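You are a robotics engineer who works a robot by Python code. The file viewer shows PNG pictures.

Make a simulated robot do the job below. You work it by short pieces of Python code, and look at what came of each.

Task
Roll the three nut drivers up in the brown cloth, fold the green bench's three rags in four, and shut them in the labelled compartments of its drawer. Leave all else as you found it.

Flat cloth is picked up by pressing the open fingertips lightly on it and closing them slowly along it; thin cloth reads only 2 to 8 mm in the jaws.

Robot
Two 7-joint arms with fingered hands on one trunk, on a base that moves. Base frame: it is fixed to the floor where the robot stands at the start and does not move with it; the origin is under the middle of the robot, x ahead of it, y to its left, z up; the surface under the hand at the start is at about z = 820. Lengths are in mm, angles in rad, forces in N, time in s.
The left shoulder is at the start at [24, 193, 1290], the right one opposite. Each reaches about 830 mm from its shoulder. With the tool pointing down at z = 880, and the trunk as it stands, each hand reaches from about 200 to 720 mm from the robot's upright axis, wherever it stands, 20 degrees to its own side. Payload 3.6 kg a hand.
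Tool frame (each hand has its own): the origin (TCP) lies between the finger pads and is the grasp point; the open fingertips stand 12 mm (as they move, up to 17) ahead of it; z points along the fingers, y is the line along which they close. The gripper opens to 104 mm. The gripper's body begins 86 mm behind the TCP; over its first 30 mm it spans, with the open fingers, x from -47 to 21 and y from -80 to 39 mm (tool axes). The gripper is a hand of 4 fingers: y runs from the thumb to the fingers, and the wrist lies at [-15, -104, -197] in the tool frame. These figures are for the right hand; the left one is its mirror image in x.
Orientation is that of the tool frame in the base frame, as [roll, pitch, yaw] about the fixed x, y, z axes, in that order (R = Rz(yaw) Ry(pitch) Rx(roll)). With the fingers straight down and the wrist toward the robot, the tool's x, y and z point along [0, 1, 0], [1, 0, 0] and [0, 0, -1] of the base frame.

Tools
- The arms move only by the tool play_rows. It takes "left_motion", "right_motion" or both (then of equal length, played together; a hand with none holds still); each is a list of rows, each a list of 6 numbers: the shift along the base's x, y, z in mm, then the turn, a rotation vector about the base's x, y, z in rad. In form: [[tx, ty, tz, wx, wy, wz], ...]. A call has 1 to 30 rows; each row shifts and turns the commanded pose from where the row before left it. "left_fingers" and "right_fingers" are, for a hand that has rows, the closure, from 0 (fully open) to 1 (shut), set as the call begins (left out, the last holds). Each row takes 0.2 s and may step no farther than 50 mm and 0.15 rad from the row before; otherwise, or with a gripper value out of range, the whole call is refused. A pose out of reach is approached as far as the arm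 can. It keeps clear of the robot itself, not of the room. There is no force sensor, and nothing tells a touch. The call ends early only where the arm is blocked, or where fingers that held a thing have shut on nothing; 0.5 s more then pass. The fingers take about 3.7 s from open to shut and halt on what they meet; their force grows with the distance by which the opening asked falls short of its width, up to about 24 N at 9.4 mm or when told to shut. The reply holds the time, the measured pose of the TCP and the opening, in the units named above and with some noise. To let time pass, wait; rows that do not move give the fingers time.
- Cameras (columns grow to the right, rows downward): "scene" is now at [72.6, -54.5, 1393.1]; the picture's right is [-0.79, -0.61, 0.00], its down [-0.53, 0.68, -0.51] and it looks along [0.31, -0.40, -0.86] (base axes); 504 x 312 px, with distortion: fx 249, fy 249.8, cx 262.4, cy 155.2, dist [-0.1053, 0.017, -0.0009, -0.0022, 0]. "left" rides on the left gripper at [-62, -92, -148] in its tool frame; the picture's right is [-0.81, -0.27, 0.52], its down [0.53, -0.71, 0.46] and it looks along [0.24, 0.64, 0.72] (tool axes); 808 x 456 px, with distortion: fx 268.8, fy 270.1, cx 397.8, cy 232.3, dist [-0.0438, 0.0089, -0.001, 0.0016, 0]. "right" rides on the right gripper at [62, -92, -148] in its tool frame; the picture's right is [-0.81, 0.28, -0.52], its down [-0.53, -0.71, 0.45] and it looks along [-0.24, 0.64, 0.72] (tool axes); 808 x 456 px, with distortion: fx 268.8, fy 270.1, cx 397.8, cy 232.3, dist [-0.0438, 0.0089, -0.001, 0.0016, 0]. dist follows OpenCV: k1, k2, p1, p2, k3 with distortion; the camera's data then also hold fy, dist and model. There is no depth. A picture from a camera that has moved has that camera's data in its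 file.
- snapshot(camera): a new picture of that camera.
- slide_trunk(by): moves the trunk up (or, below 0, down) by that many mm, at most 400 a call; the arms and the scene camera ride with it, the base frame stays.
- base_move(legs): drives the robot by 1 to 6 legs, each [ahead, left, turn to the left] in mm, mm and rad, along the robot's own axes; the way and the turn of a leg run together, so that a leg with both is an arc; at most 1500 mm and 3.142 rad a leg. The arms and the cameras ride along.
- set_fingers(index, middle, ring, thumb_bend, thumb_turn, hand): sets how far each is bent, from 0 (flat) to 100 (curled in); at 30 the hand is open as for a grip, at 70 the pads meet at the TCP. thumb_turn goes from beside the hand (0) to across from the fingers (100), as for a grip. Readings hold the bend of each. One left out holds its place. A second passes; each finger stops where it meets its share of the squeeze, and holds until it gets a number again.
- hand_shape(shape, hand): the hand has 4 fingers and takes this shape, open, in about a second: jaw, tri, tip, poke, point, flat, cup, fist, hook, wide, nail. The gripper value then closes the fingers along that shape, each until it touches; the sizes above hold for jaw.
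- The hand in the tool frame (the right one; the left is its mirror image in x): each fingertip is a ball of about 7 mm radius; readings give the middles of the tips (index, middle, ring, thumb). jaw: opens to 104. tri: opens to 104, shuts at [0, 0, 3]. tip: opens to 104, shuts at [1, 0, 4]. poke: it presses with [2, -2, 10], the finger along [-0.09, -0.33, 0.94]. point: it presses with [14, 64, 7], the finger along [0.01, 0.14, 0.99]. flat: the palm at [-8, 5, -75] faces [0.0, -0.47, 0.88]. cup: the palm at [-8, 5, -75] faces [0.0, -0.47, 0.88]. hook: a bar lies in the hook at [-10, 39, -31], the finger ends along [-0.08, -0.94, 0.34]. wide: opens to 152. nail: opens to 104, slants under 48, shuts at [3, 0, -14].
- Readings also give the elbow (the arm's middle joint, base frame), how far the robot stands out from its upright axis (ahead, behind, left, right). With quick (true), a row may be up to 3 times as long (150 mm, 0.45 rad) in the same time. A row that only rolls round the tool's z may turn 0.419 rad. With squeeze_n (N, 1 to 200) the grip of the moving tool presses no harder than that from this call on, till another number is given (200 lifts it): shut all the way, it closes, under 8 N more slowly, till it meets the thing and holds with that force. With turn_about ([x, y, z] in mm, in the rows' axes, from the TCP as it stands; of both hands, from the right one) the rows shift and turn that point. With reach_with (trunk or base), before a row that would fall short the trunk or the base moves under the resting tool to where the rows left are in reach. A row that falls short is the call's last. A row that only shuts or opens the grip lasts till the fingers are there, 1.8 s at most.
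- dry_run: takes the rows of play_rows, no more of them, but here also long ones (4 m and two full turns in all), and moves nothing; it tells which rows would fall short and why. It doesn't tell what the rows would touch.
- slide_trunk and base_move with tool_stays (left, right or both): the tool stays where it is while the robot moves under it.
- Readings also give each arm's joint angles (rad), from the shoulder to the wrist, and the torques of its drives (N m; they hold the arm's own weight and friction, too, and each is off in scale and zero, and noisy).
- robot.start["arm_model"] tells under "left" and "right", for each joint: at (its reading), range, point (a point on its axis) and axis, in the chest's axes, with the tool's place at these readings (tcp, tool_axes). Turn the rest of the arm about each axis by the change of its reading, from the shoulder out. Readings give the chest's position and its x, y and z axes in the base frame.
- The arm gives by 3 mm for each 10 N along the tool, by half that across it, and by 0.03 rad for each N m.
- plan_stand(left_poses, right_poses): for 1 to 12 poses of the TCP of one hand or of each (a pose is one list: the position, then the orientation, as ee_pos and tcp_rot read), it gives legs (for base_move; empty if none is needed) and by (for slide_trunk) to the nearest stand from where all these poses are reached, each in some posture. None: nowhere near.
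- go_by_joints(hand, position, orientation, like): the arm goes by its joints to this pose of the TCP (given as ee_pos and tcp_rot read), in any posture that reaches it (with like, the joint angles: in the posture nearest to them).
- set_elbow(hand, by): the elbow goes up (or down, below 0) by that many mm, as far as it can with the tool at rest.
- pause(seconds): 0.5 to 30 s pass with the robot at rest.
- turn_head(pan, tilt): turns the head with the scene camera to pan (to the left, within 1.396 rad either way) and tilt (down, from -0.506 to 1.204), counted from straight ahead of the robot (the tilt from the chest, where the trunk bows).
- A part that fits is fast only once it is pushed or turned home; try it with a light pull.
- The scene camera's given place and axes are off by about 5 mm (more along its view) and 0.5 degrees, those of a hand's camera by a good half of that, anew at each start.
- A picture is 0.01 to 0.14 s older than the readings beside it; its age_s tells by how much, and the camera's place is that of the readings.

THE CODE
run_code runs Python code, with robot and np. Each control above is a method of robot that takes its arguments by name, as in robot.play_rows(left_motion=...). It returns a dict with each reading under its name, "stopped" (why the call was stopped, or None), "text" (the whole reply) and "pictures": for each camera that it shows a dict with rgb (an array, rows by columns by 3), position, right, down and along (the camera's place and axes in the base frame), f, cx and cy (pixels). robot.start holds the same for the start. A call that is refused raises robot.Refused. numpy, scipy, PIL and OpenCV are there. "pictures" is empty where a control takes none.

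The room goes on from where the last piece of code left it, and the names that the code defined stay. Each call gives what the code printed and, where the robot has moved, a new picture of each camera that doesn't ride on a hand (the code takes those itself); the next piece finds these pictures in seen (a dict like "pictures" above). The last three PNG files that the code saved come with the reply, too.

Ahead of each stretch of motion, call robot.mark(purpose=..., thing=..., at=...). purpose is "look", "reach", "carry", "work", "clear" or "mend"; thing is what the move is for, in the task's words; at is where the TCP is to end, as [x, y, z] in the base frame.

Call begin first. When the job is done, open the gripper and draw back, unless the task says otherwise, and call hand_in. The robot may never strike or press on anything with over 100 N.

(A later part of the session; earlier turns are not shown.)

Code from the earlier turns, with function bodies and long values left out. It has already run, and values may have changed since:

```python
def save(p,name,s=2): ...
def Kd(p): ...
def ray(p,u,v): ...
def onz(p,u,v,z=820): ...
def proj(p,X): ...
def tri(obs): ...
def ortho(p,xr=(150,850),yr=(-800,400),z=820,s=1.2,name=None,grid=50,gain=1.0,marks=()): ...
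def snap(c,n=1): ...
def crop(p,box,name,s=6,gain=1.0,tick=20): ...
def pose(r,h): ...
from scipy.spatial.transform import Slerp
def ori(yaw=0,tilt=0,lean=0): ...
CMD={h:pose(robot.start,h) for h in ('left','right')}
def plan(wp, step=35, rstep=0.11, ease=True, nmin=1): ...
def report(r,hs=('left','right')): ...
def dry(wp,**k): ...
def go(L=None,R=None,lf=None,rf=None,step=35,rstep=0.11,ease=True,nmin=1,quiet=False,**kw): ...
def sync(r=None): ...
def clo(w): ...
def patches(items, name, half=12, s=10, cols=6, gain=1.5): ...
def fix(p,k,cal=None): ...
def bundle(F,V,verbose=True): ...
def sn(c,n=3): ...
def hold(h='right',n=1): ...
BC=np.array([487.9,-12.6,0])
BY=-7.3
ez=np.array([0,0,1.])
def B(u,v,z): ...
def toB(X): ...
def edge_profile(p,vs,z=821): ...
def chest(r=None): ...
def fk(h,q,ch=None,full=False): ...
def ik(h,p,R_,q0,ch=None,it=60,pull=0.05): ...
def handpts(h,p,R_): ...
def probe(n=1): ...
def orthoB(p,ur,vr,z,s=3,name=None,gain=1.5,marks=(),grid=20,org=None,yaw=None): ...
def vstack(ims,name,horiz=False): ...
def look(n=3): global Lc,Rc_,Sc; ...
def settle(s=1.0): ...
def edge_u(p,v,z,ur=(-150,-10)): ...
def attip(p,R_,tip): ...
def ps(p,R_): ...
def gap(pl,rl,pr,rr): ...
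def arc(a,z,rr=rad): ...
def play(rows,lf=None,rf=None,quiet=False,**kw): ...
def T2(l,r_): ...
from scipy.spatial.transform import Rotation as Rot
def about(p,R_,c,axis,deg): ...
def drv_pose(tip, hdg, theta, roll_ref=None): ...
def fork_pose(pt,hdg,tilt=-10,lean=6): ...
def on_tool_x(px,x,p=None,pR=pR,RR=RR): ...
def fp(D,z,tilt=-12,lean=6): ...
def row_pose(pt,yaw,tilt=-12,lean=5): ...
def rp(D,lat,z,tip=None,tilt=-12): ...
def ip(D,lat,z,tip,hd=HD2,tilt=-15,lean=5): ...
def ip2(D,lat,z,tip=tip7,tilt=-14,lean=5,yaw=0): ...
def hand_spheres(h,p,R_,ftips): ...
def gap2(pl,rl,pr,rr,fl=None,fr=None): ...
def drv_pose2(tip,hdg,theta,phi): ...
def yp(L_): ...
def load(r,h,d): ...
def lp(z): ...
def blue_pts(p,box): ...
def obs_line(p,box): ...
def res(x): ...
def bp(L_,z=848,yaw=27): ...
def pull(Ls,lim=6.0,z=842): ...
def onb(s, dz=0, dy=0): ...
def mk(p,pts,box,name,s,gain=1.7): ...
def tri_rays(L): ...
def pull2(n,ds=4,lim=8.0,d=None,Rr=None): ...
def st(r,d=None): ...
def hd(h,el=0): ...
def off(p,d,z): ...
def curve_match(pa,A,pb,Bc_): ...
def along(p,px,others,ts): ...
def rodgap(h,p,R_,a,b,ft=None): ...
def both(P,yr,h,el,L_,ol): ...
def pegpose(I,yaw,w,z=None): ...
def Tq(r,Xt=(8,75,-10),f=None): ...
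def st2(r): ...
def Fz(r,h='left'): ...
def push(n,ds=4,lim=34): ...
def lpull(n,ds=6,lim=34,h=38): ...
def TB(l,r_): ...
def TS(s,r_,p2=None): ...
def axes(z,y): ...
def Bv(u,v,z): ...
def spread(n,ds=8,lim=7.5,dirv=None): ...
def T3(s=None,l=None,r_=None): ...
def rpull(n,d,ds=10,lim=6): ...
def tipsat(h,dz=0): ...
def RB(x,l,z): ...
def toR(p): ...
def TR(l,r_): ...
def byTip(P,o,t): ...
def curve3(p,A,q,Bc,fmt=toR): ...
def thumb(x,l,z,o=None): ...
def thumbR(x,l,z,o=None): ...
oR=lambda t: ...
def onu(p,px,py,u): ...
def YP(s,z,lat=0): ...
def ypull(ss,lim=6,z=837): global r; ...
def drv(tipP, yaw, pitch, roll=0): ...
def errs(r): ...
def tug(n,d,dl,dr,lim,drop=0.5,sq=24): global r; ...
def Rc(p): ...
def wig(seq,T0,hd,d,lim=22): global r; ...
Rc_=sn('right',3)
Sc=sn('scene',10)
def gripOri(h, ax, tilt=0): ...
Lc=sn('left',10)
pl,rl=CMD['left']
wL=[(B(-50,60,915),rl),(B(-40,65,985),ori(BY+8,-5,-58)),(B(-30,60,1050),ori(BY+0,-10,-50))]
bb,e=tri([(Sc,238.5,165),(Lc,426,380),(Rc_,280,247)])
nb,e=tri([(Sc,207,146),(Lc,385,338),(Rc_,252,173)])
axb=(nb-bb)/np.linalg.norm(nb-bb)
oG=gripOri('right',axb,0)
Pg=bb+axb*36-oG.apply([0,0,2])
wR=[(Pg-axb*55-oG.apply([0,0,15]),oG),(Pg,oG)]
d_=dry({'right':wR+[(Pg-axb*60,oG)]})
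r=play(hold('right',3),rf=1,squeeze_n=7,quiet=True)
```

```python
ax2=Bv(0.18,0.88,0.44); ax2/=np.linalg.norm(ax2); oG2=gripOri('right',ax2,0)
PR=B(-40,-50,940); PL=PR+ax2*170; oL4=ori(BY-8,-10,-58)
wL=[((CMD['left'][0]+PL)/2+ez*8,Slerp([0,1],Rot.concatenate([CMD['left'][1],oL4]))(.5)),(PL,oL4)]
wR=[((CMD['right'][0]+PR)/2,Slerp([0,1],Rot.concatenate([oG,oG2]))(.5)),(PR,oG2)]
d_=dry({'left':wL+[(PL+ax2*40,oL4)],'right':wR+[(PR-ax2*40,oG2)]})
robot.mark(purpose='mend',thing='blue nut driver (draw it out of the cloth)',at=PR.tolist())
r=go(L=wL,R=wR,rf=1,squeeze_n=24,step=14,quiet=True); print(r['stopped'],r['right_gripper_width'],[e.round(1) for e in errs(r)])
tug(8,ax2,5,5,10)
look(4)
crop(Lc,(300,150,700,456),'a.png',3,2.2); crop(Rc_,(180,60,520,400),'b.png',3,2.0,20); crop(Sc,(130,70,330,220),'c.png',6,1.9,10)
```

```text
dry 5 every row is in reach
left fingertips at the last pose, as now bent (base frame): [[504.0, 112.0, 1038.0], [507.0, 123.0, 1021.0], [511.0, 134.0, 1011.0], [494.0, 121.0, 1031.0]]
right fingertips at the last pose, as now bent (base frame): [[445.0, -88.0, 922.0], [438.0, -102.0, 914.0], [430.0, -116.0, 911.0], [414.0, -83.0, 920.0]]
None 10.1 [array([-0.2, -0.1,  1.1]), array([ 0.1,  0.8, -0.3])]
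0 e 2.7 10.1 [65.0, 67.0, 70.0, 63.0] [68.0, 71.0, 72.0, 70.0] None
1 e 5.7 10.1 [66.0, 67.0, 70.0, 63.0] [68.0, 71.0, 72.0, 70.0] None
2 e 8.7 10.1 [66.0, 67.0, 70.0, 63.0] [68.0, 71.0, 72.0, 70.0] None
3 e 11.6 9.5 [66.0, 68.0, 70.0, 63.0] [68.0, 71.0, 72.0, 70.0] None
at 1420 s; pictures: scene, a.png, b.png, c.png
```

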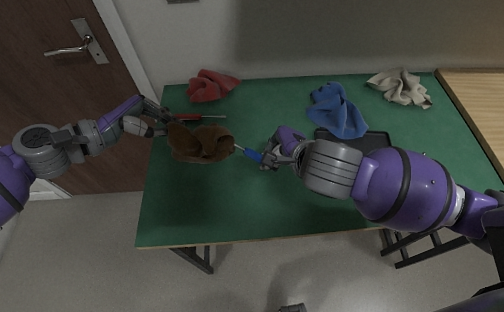

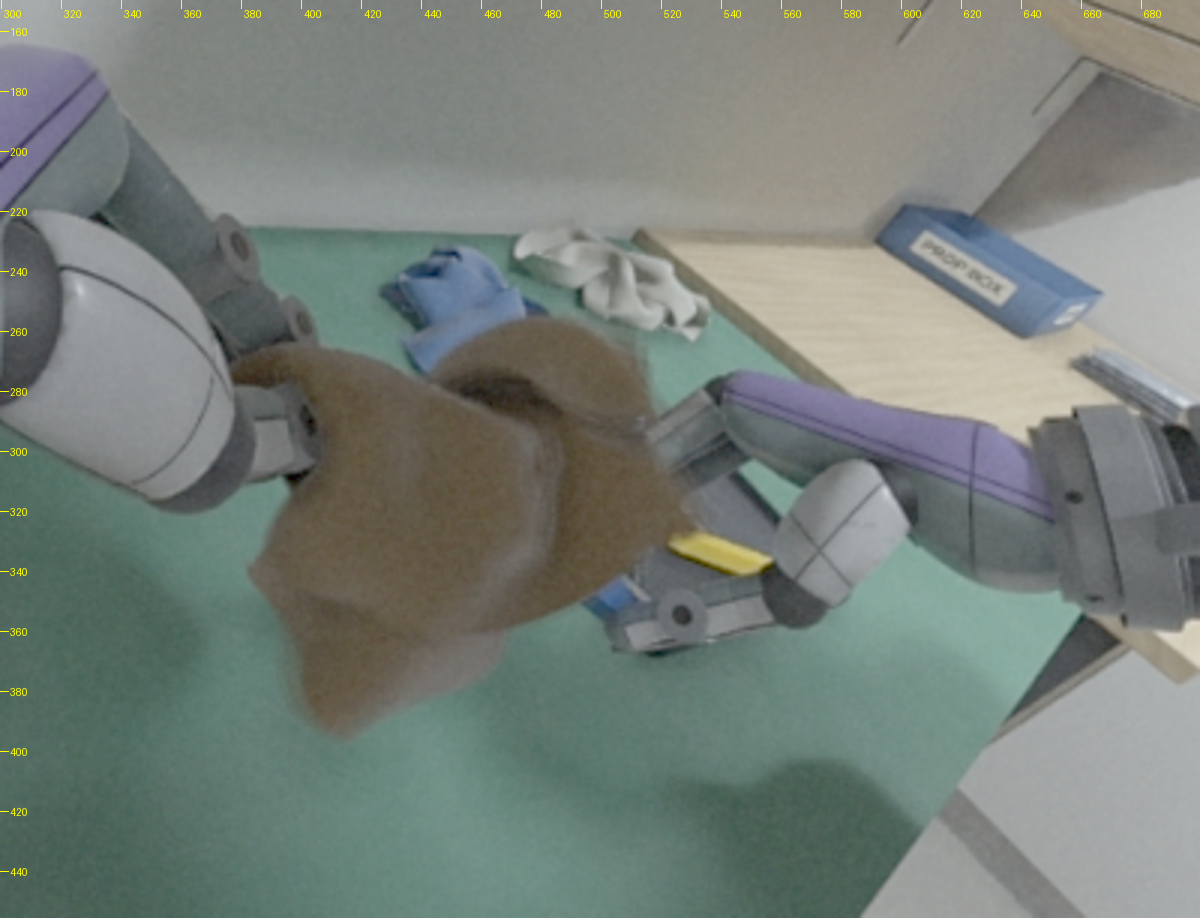

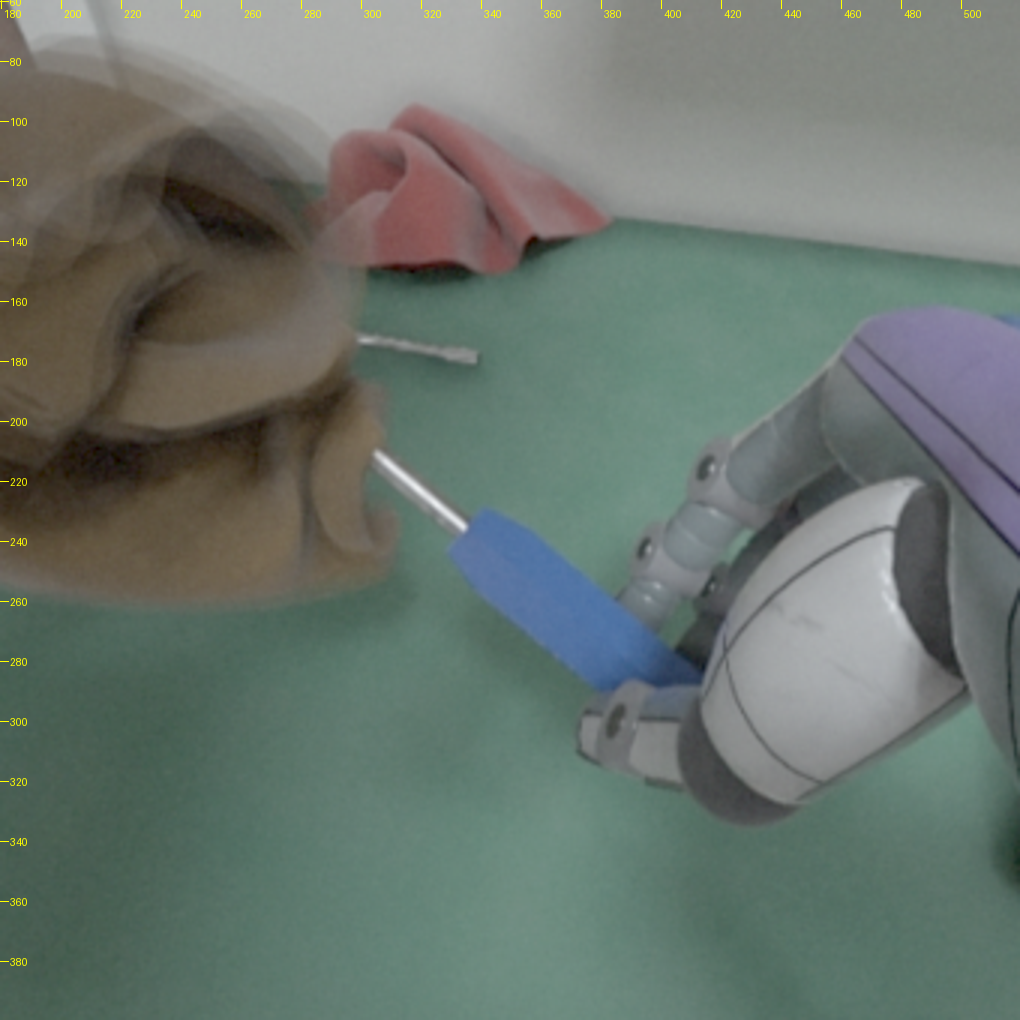

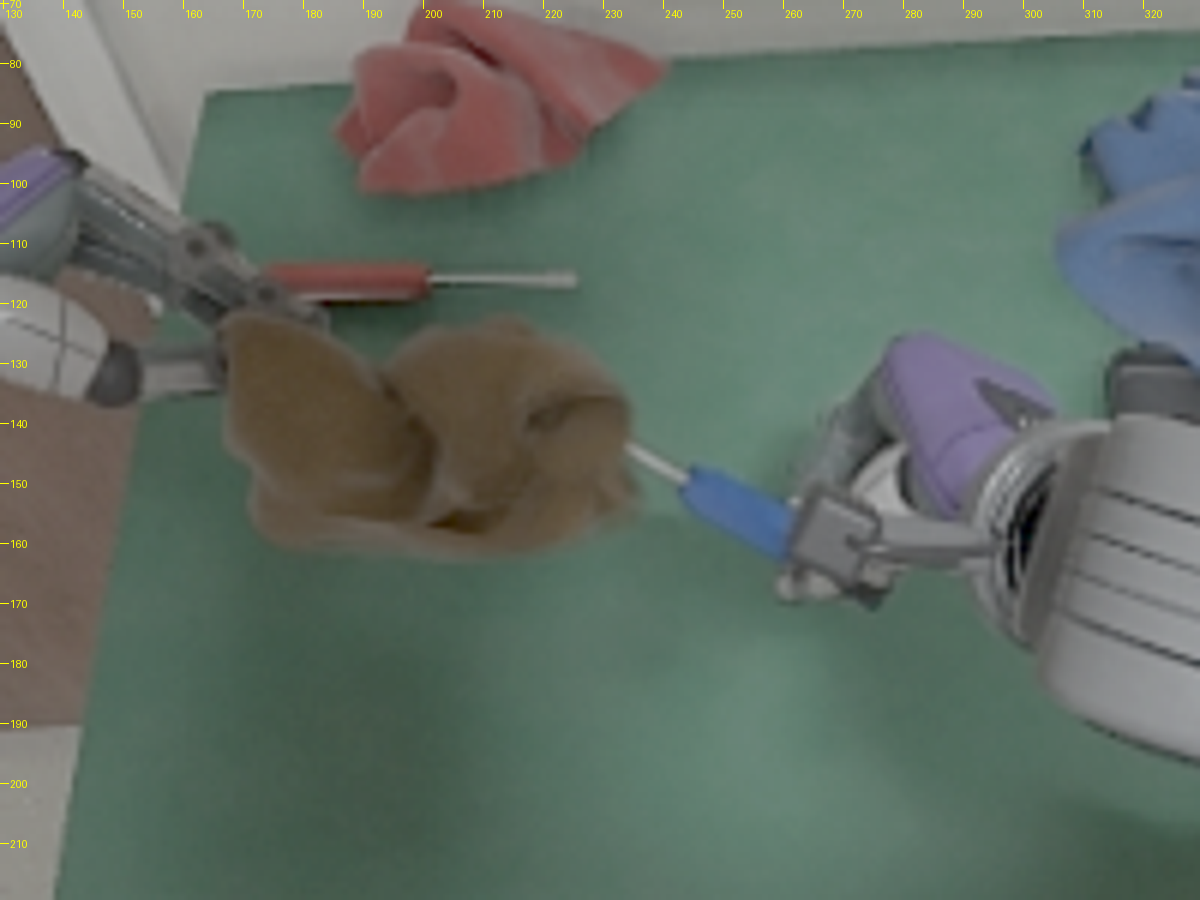

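```python
r=play(hold(['left','right'],3),quiet=True); print(r['stopped'],[e.round(1) for e in errs(r)],r['left_bend'],r['right_bend'],r['right_gripper_width'])
look(4)
crop(Lc,(300,150,700,456),'a.png',3,2.2); crop(Rc_,(40,20,480,340),'b.png',3,2.2,20); crop(Sc,(130,70,330,220),'c.png',6,1.9,10)
```

```text
None [array([-1.6, -5.3, -1.7]), array([0.6, 5.1, 3. ])] [68.0, 71.0, 72.0, 70.0, 100.0] [66.0, 67.0, 70.0, 63.0, 100.0] 8.7
at 1427 s; pictures: scene, a.png, b.png, c.png
```

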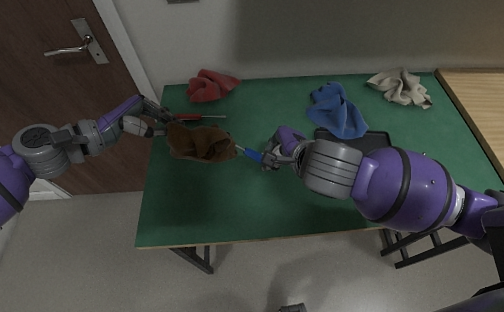

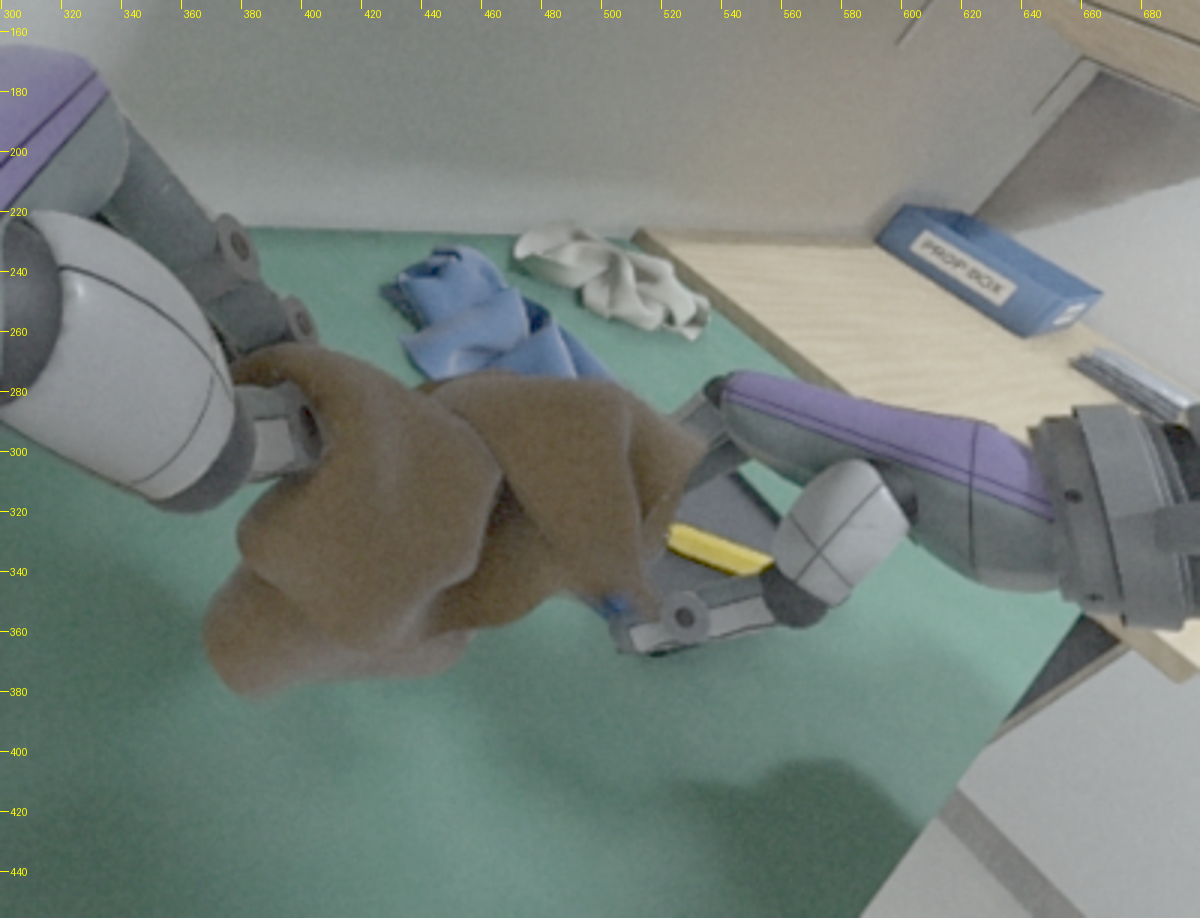

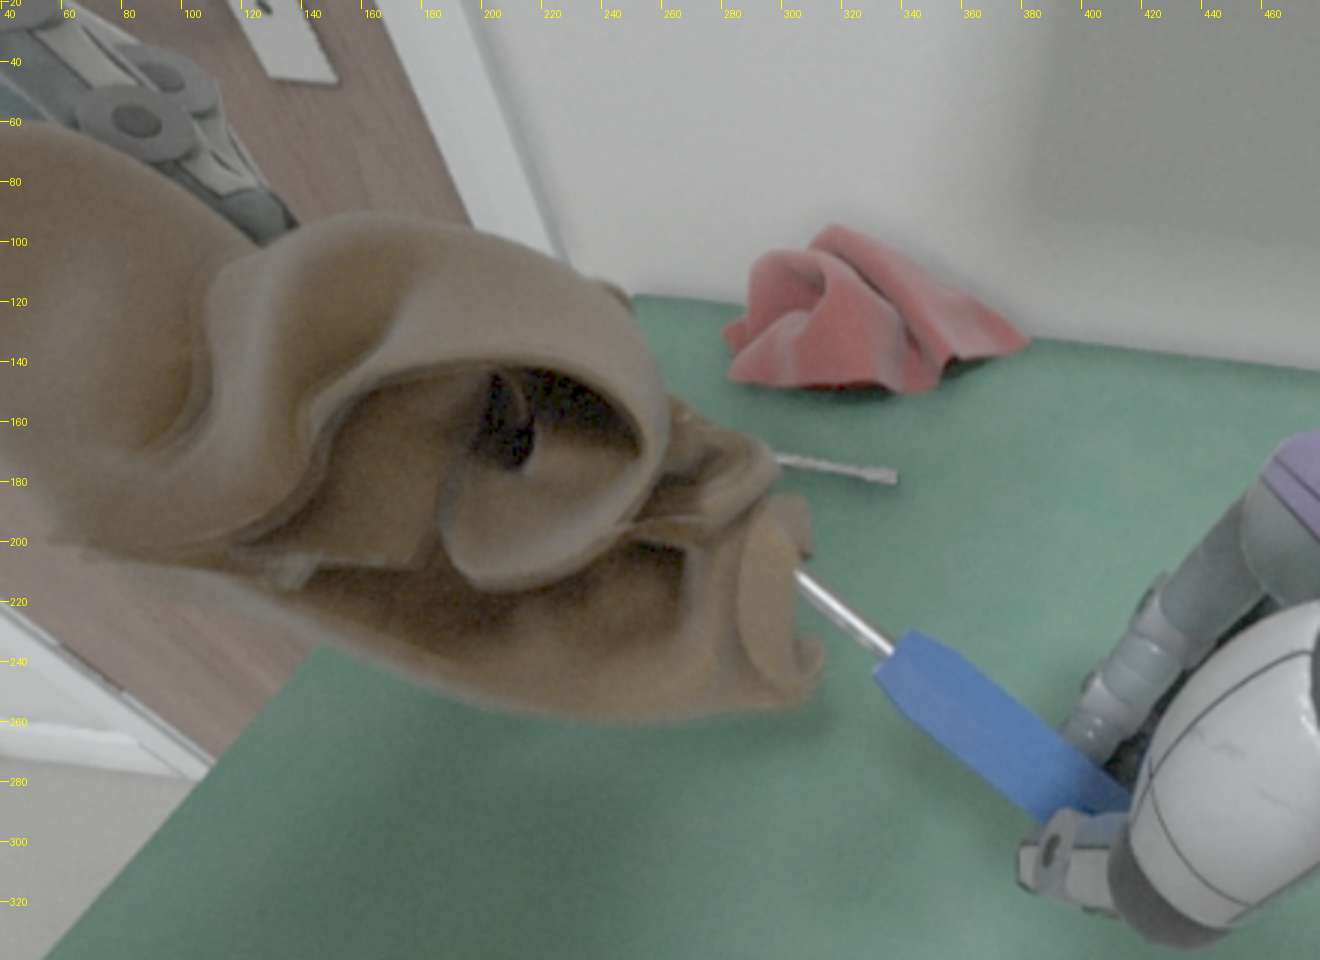

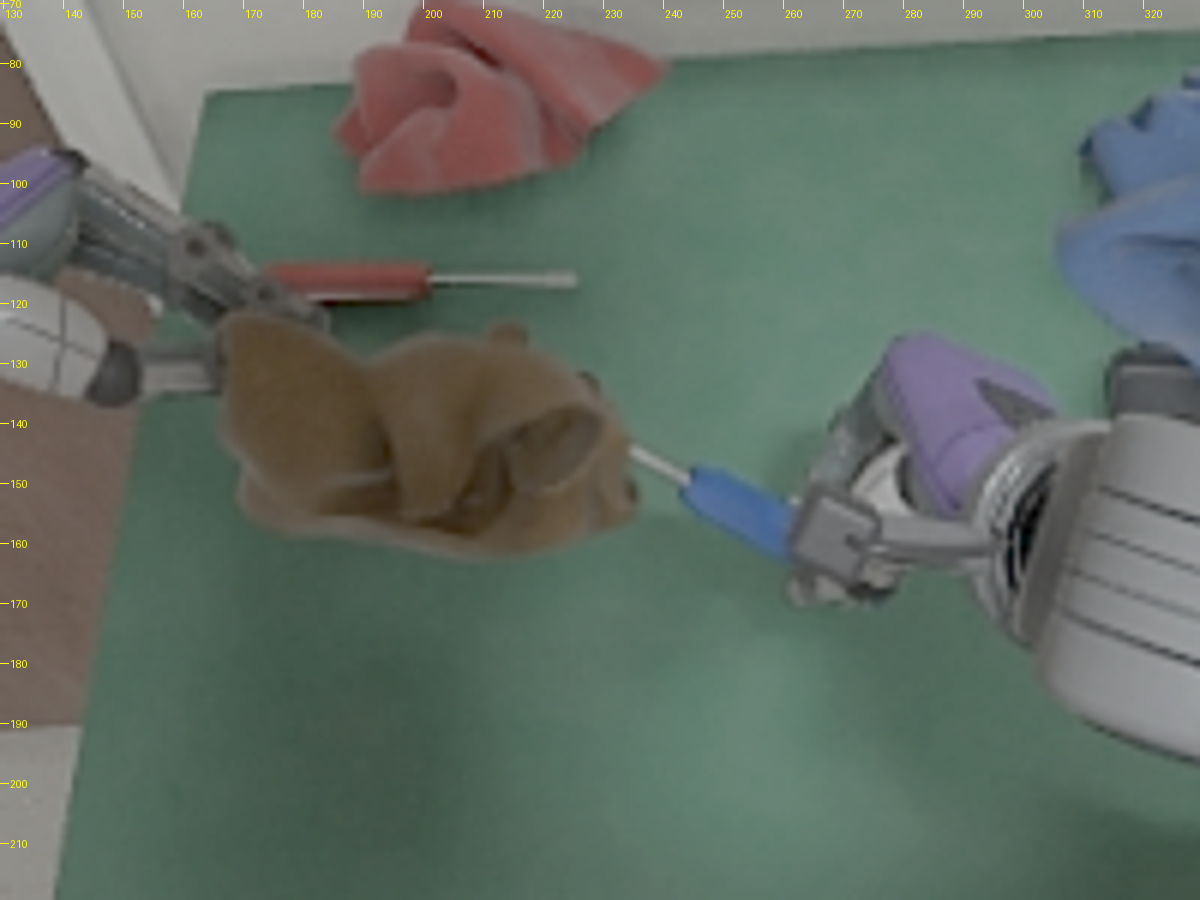

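```python
nb,e=tri([(Sc,244,149),(Rc_,336,237)]); sb,e2=tri([(Sc,235,144.3),(Rc_,305,210)]); print(toB(nb).round(),e,toB(sb).round(),e2)
pr,rr=pose(r,'right'); nT=rr.inv().apply(nb-pr); sT=rr.inv().apply(sb-pr); print(nT.round(1),sT.round(1))
pl,rl=CMD['left']; pr,rr=CMD['right']
aT=(sT-nT)/np.linalg.norm(sT-nT); print(aT.round(2))
buttT=nT-np.array([88,0,0.])
print('butt now',toB(pr+rr.apply(buttT)).round())
dz=(pr+rr.apply(buttT))[2]-831
wL=[(pl-ax2*26,rl),(pl-ax2*26-ez*dz,rl)]; wR=[(pr+ax2*5,rr),(pr+ax2*5-ez*(dz+2),rr)]
print(dz,toB(wR[-1][0]).round()); d_=dry({'left':wL,'right':wR})
```

```text
[-28. -17. 958.] [1.1, 1.1] [-30.  -1. 980.] [0.3, 0.3]
[52.6  5.4  0. ] [ 77.1   0.8 -12.7]
[ 0.88 -0.17 -0.45]
butt now [ -45. -100.  916.]
84.62144164303368 [-43. -63. 847.]
dry 4 every row is in reach
left fingertips at the last pose, as now bent (base frame): [[491.0, 74.0, 932.0], [493.0, 84.0, 917.0], [498.0, 95.0, 906.0], [481.0, 81.0, 926.0]]
right fingertips at the last pose, as now bent (base frame): [[450.0, -69.0, 845.0], [445.0, -79.0, 838.0], [438.0, -95.0, 835.0], [423.0, -63.0, 844.0]]
at 1431 s; pictures: scene
```

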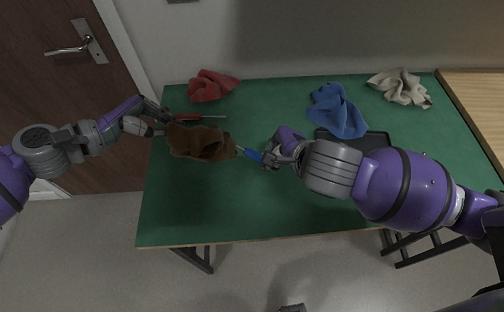

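```python
robot.mark(purpose='mend',thing='blue nut driver (grip it at the neck)',at=wR[-1][0].tolist())
r=go(L=wL,R=wR,step=[12,22],quiet=True); print(r['stopped'],[e.round(1) for e in errs(r)],r['right_gripper_width'])
r=play(hold('right',2),rf=clo(40),quiet=True); print(r['stopped'],r['right_gripper_width'])
look(3)
crop(Lc,(300,150,700,456),'a.png',3,2.2); crop(Rc_,(100,40,500,400),'b.png',3,2.2,20); crop(Sc,(130,90,330,240),'c.png',6,1.9,10)
```

```text
None [array([ 0.1, -0.8,  0.6]), array([-0.5,  1.1, -0.4])] 7.6
None 40.3
at 1435 s; pictures: scene, a.png, b.png, c.png
```

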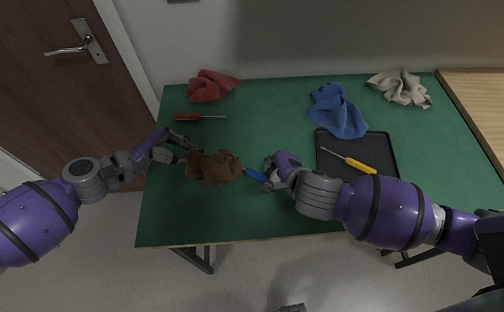

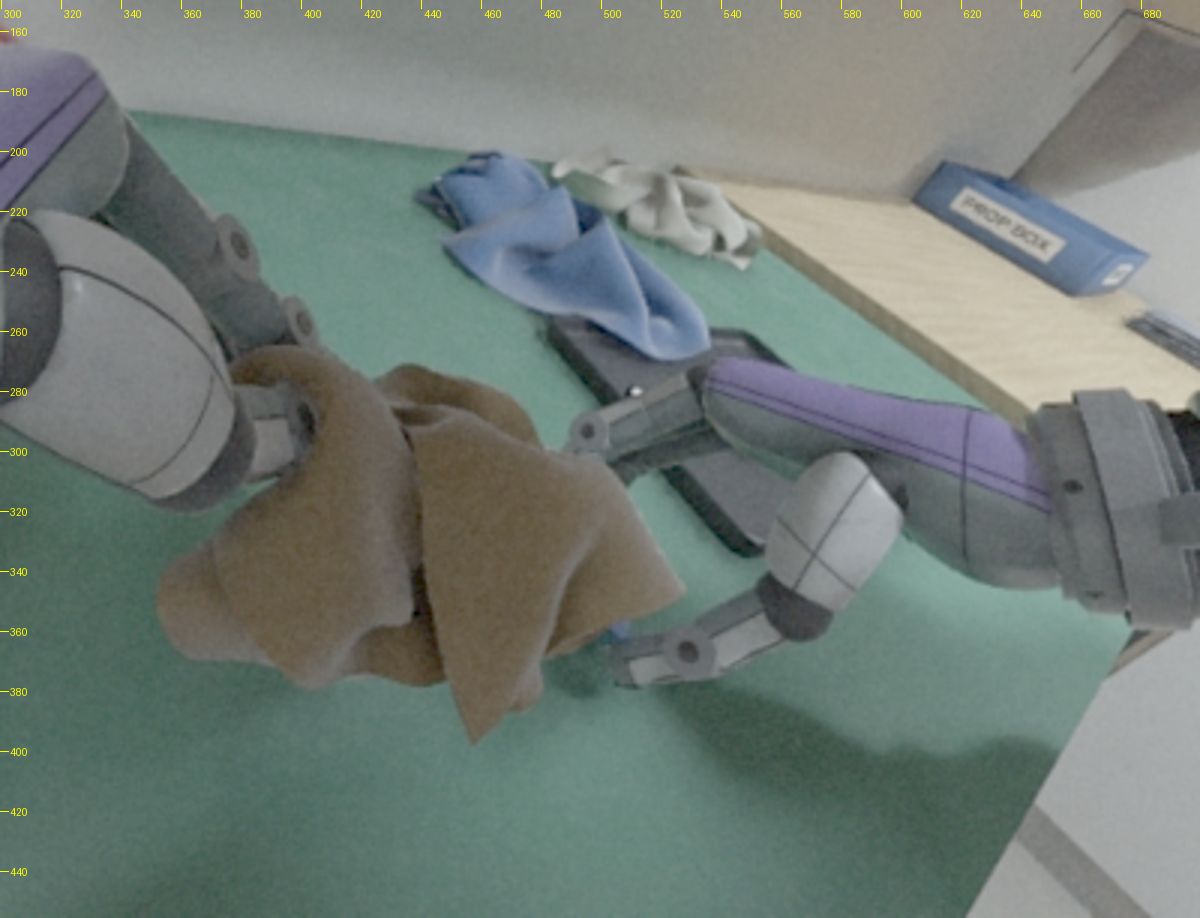

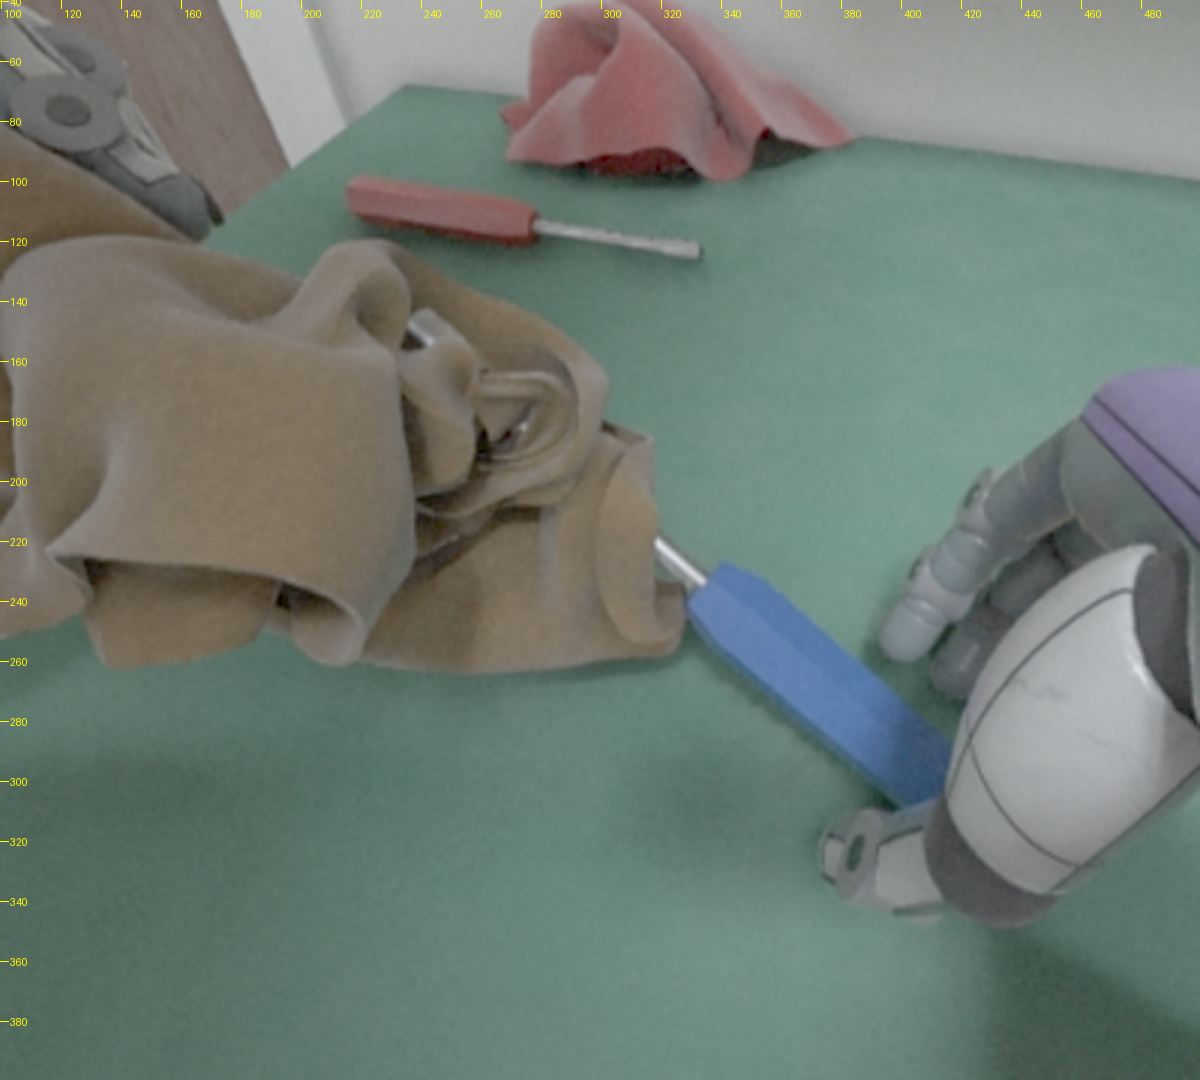

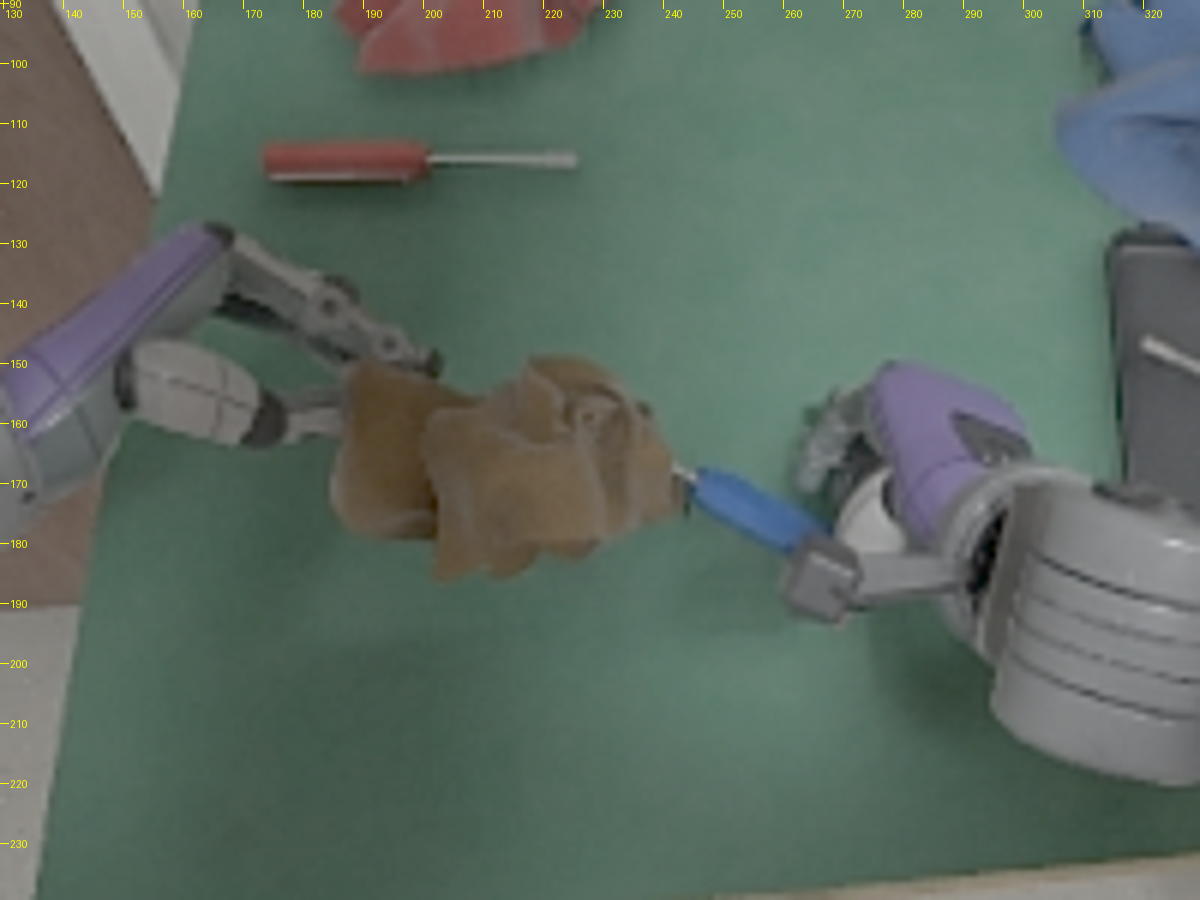

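```python
pr,rr=pose(r,'right')
def inT(px,y):
    o=rr.inv().apply(np.array(Rc_['position'])-pr); d=rr.inv().apply(ray(Rc_,*px)); return o+d*(y-o[1])/d[1]
for y in (-4,0,4,8): print(y,inT((333.5,235.5),y).round(1),inT((410,297),y).round(1),inT((240,149),y).round(1))
print(T3((245.5,169.5),None,(333.5,235.5)), rr.inv().apply(tri([(Sc,245.5,169.5),(Rc_,333.5,235.5)])[0]-pr).round(1))
print(T3((226.5,156),None,(240,149)))
crop(Rc_,(200,110,360,280),'b.png',7,2.3,10)
```

```text
-4 [ 55.3  -4.  -12.5] [-12.6  -4.    3.6] [117.2  -4.  -34.2]
0 [54.9  0.  -6.5] [-15.9   0.   10.3] [119.5   0.  -29.2]
4 [54.6  4.  -0.5] [-19.2   4.   17. ] [121.9   4.  -24.1]
8 [54.3  8.   5.5] [-22.5   8.   23.7] [124.3   8.  -19.1]
(array([-27., -15., 868.]), array([0.5, 0.5]), 125) [54.2  6.7  2.7]
(array([-27.,  25., 930.]), array([3., 3.]), 71)
at 1435 s; pictures: b.png
```

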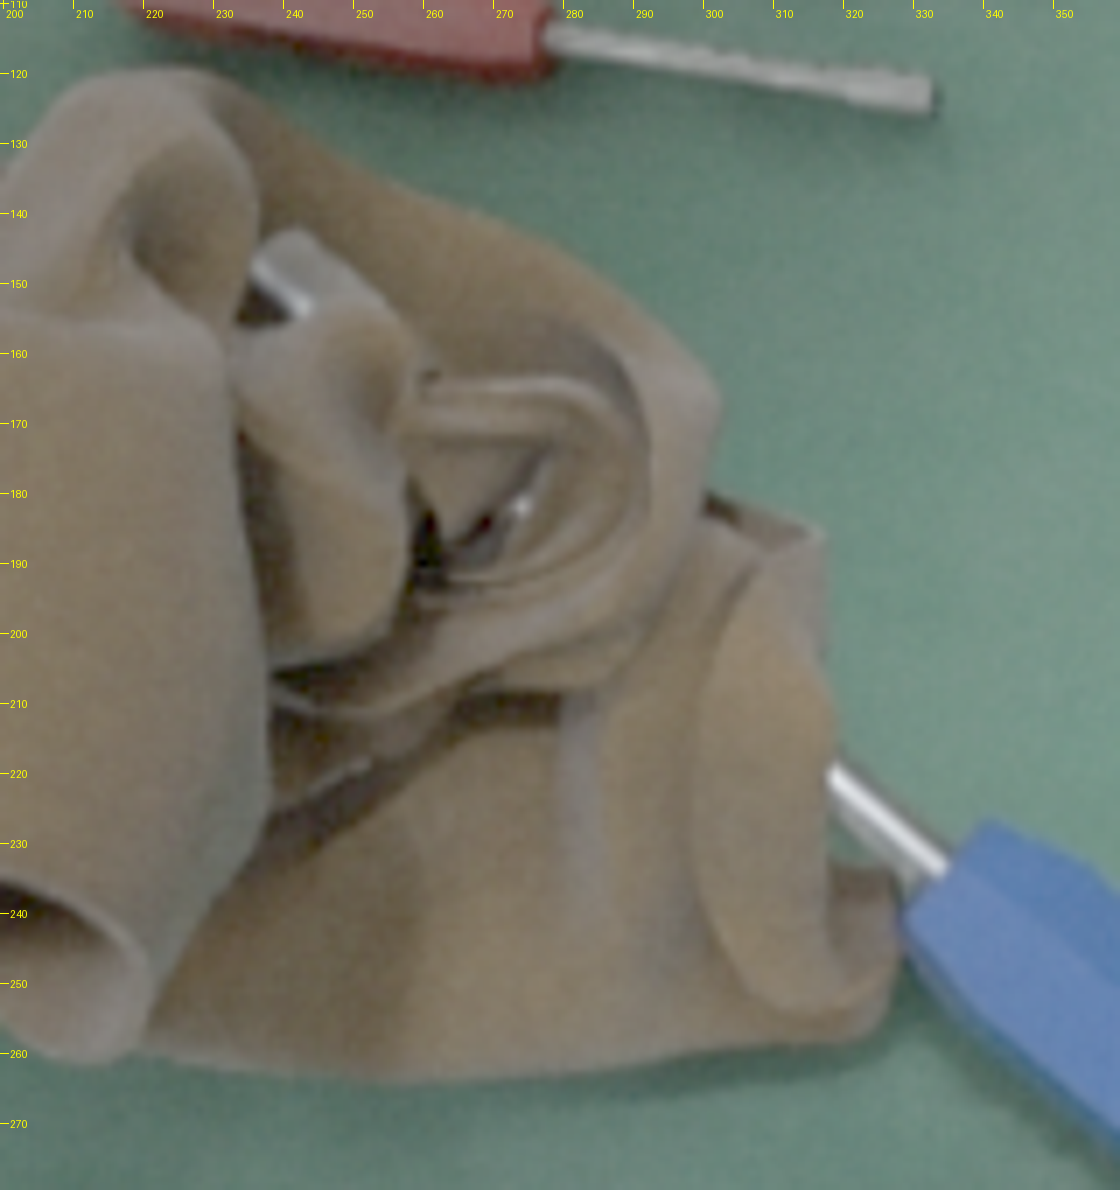

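```python
nkb=pr+rr.apply([54.5,3.5,-0.5]); ab=rr.apply([0.99,0.06,-0.12]); ab/=np.linalg.norm(ab)
oG3=gripOri('right',ab,0); Pg=nkb+ab*4.5-oG3.apply([0,0,1.0])
print(toB(Pg).round(),gap2(*CMD['left'],Pg,oG3))
r=go(R=[(Pg,oG3)],rf=clo(36),step=12,quiet=True); print(r['stopped'],[e.round(1) for e in errs(r)])
r=play(hold('right',4),rf=1,squeeze_n=7,quiet=True); print(r['right_gripper_width'],r['right_bend'],r['right_fingertips'])
look(3)
crop(Lc,(300,150,700,456),'a.png',3,2.2); crop(Rc_,(200,100,520,400),'b.png',4,2.2,20); crop(Sc,(170,120,300,220),'c.png',8,1.9,10)
```

```text
[-29. -12. 874.] (np.float64(98.9), 33, 33)
None [array([ 0.3, -0.5,  0.8]), array([0.2, 0.4, 0.2])]
9.0 [70.0, 68.0, 70.0, 64.0, 100.0] [[5.1, 6.5, 4.5], [-11.7, 10.1, 3.6], [-27.8, 7.6, -0.1], [0.7, -15.8, 2.9]]
at 1439 s; pictures: scene, a.png, b.png, c.png
```

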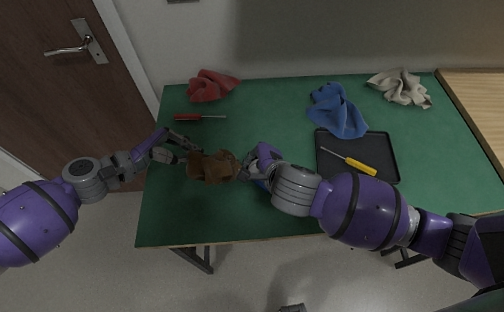

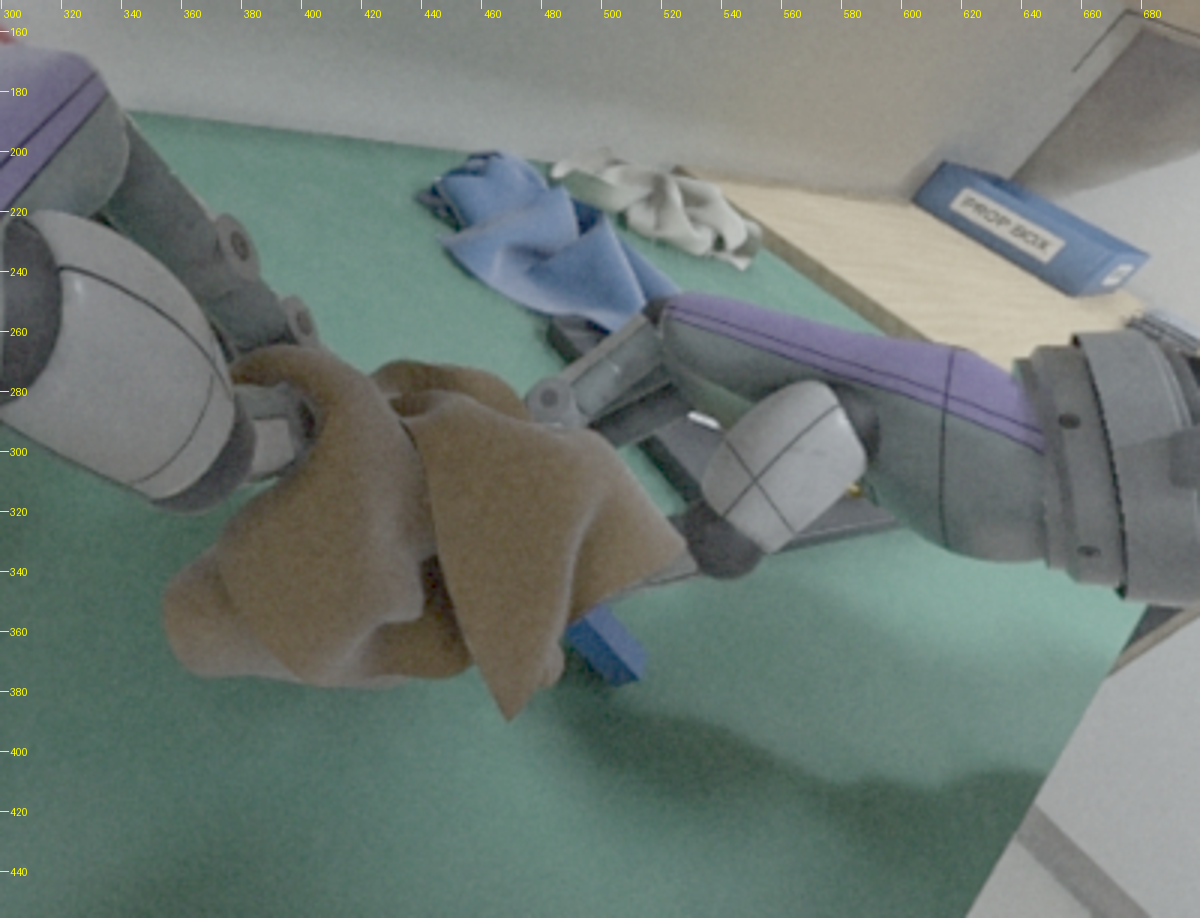

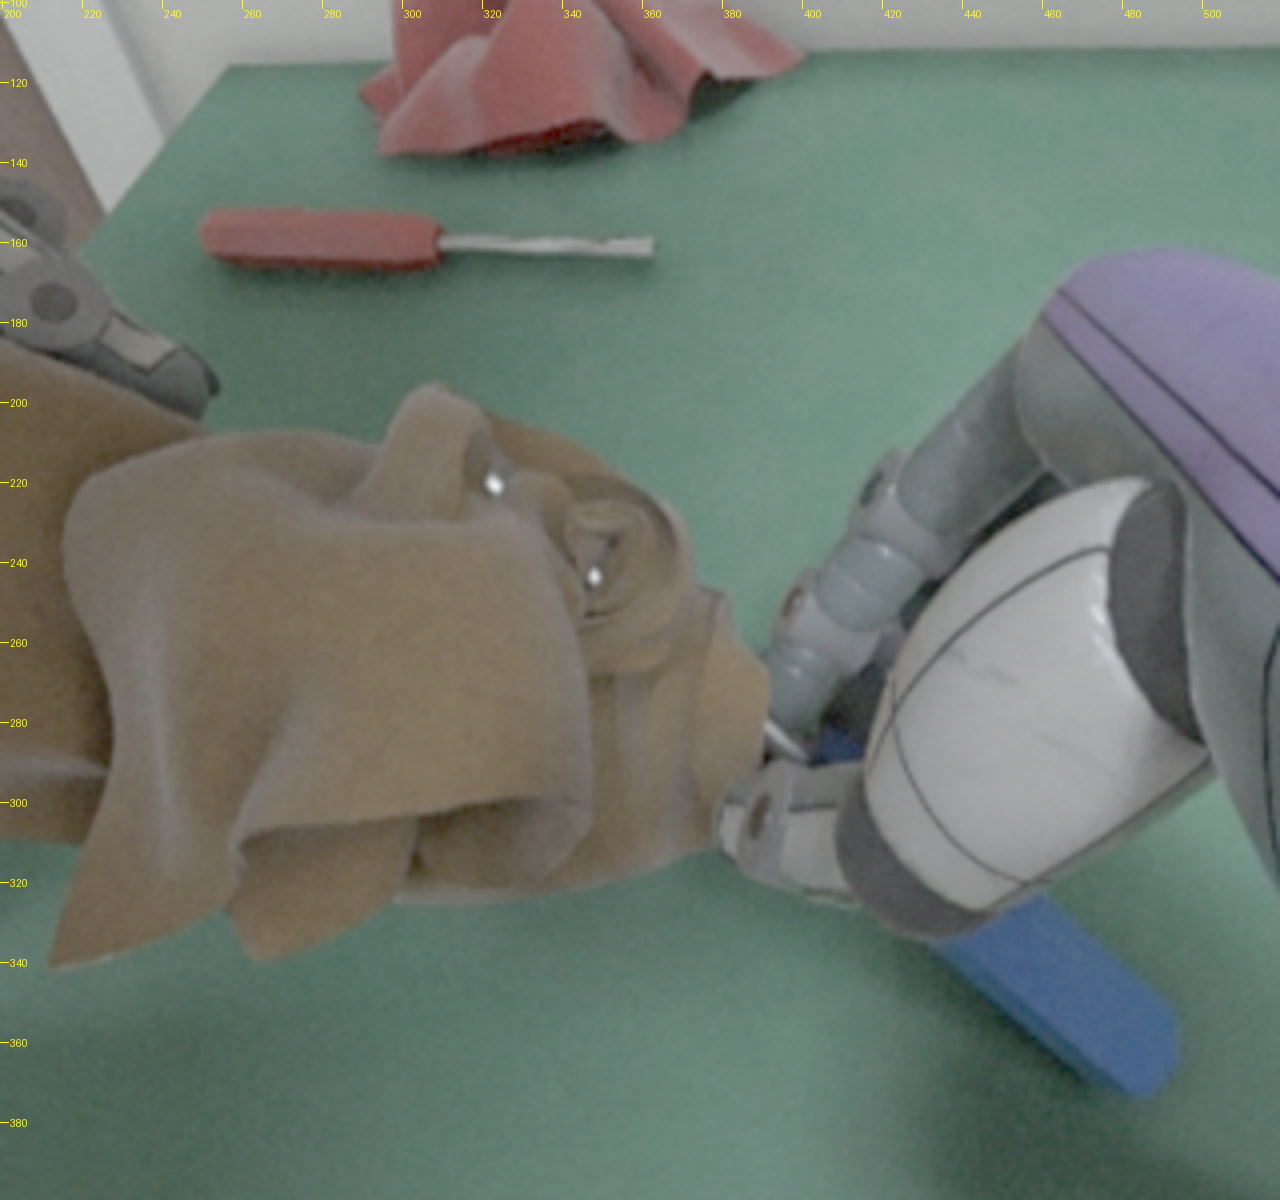

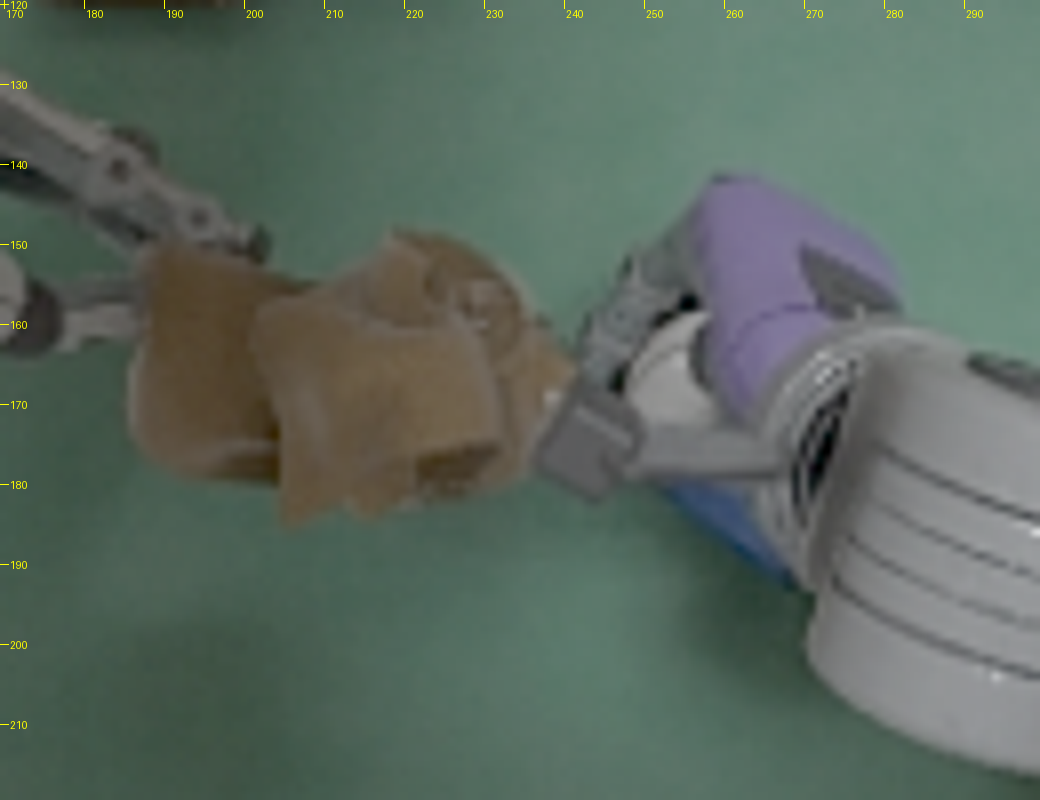

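```python
pl,rl=CMD['left']; pr,rr=CMD['right']
dB=pl-pr+ez*8; dB/=np.linalg.norm(dB); print(toB(BC+dB).round(2),toB(BC+rl.apply([0,0,-1])).round(2))
robot.mark(purpose='mend',thing='blue nut driver (draw it out of the cloth)',at=(pr+ez*30-dB*50).tolist())
r=go(L=[(pl+ez*44+dB*6,rl)],R=[(pr+ez*36-dB*10,rr)],lf=1,rf=1,squeeze_n=24,step=12,quiet=True); print(r['stopped'],r['right_gripper_width'],r['right_bend'],[e.round(1) for e in errs(r)])
d_=dry({'left':[(CMD['left'][0]+dB*60,rl)],'right':[(CMD['right'][0]-dB*70,rr)]})
tug(7,dB,4,5,21,drop=0.7)
print(r['right_fingertips'],r['left_fingertips'])
look(2)
crop(Lc,(300,150,700,456),'a.png',3,2.2); crop(Rc_,(140,80,520,400),'b.png',3,2.2,20); crop(Sc,(130,90,330,240),'c.png',6,1.9,10)
```

```text
[0.15 0.86 0.49] [0.03 0.85 0.52]
None 1.4 [71.0, 71.0, 71.0, 67.0, 100.0] [array([-0.7, -3.1, -0.5]), array([0.1, 3.1, 1.7])]
dry 3 every row is in reach
left fingertips at the last pose, as now bent (base frame): [[509.0, 128.0, 1009.0], [510.0, 139.0, 994.0], [515.0, 149.0, 982.0], [498.0, 136.0, 1003.0]]
right fingertips at the last pose, as now bent (base frame): [[443.0, -83.0, 871.0], [439.0, -94.0, 862.0], [432.0, -110.0, 858.0], [430.0, -77.0, 873.0]]
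0 e 10.2 0.0 [68.0, 72.0, 71.0, 70.0] [68.0, 71.0, 72.0, 70.0] None
1 e 14.3 0.0 [67.0, 72.0, 71.0, 71.0] [68.0, 71.0, 72.0, 70.0] None
2 e 19.3 0.0 [67.0, 73.0, 71.0, 71.0] [68.0, 71.0, 72.0, 70.0] None
3 e 25.0 0.0 [67.0, 73.0, 71.0, 71.0] [68.0, 71.0, 72.0, 70.0] None
[[7.1, 6.3, 4.4], [-10.5, -2.0, 1.8], [-27.4, 4.2, -2.0], [9.4, -0.5, 0.2]] [[-7.1, 3.7, 4.9], [11.5, -0.7, 4.6], [27.1, -0.1, 1.1], [-1.8, -8.6, 3.0]]
at 1445 s; pictures: scene, a.png, b.png, c.png
```

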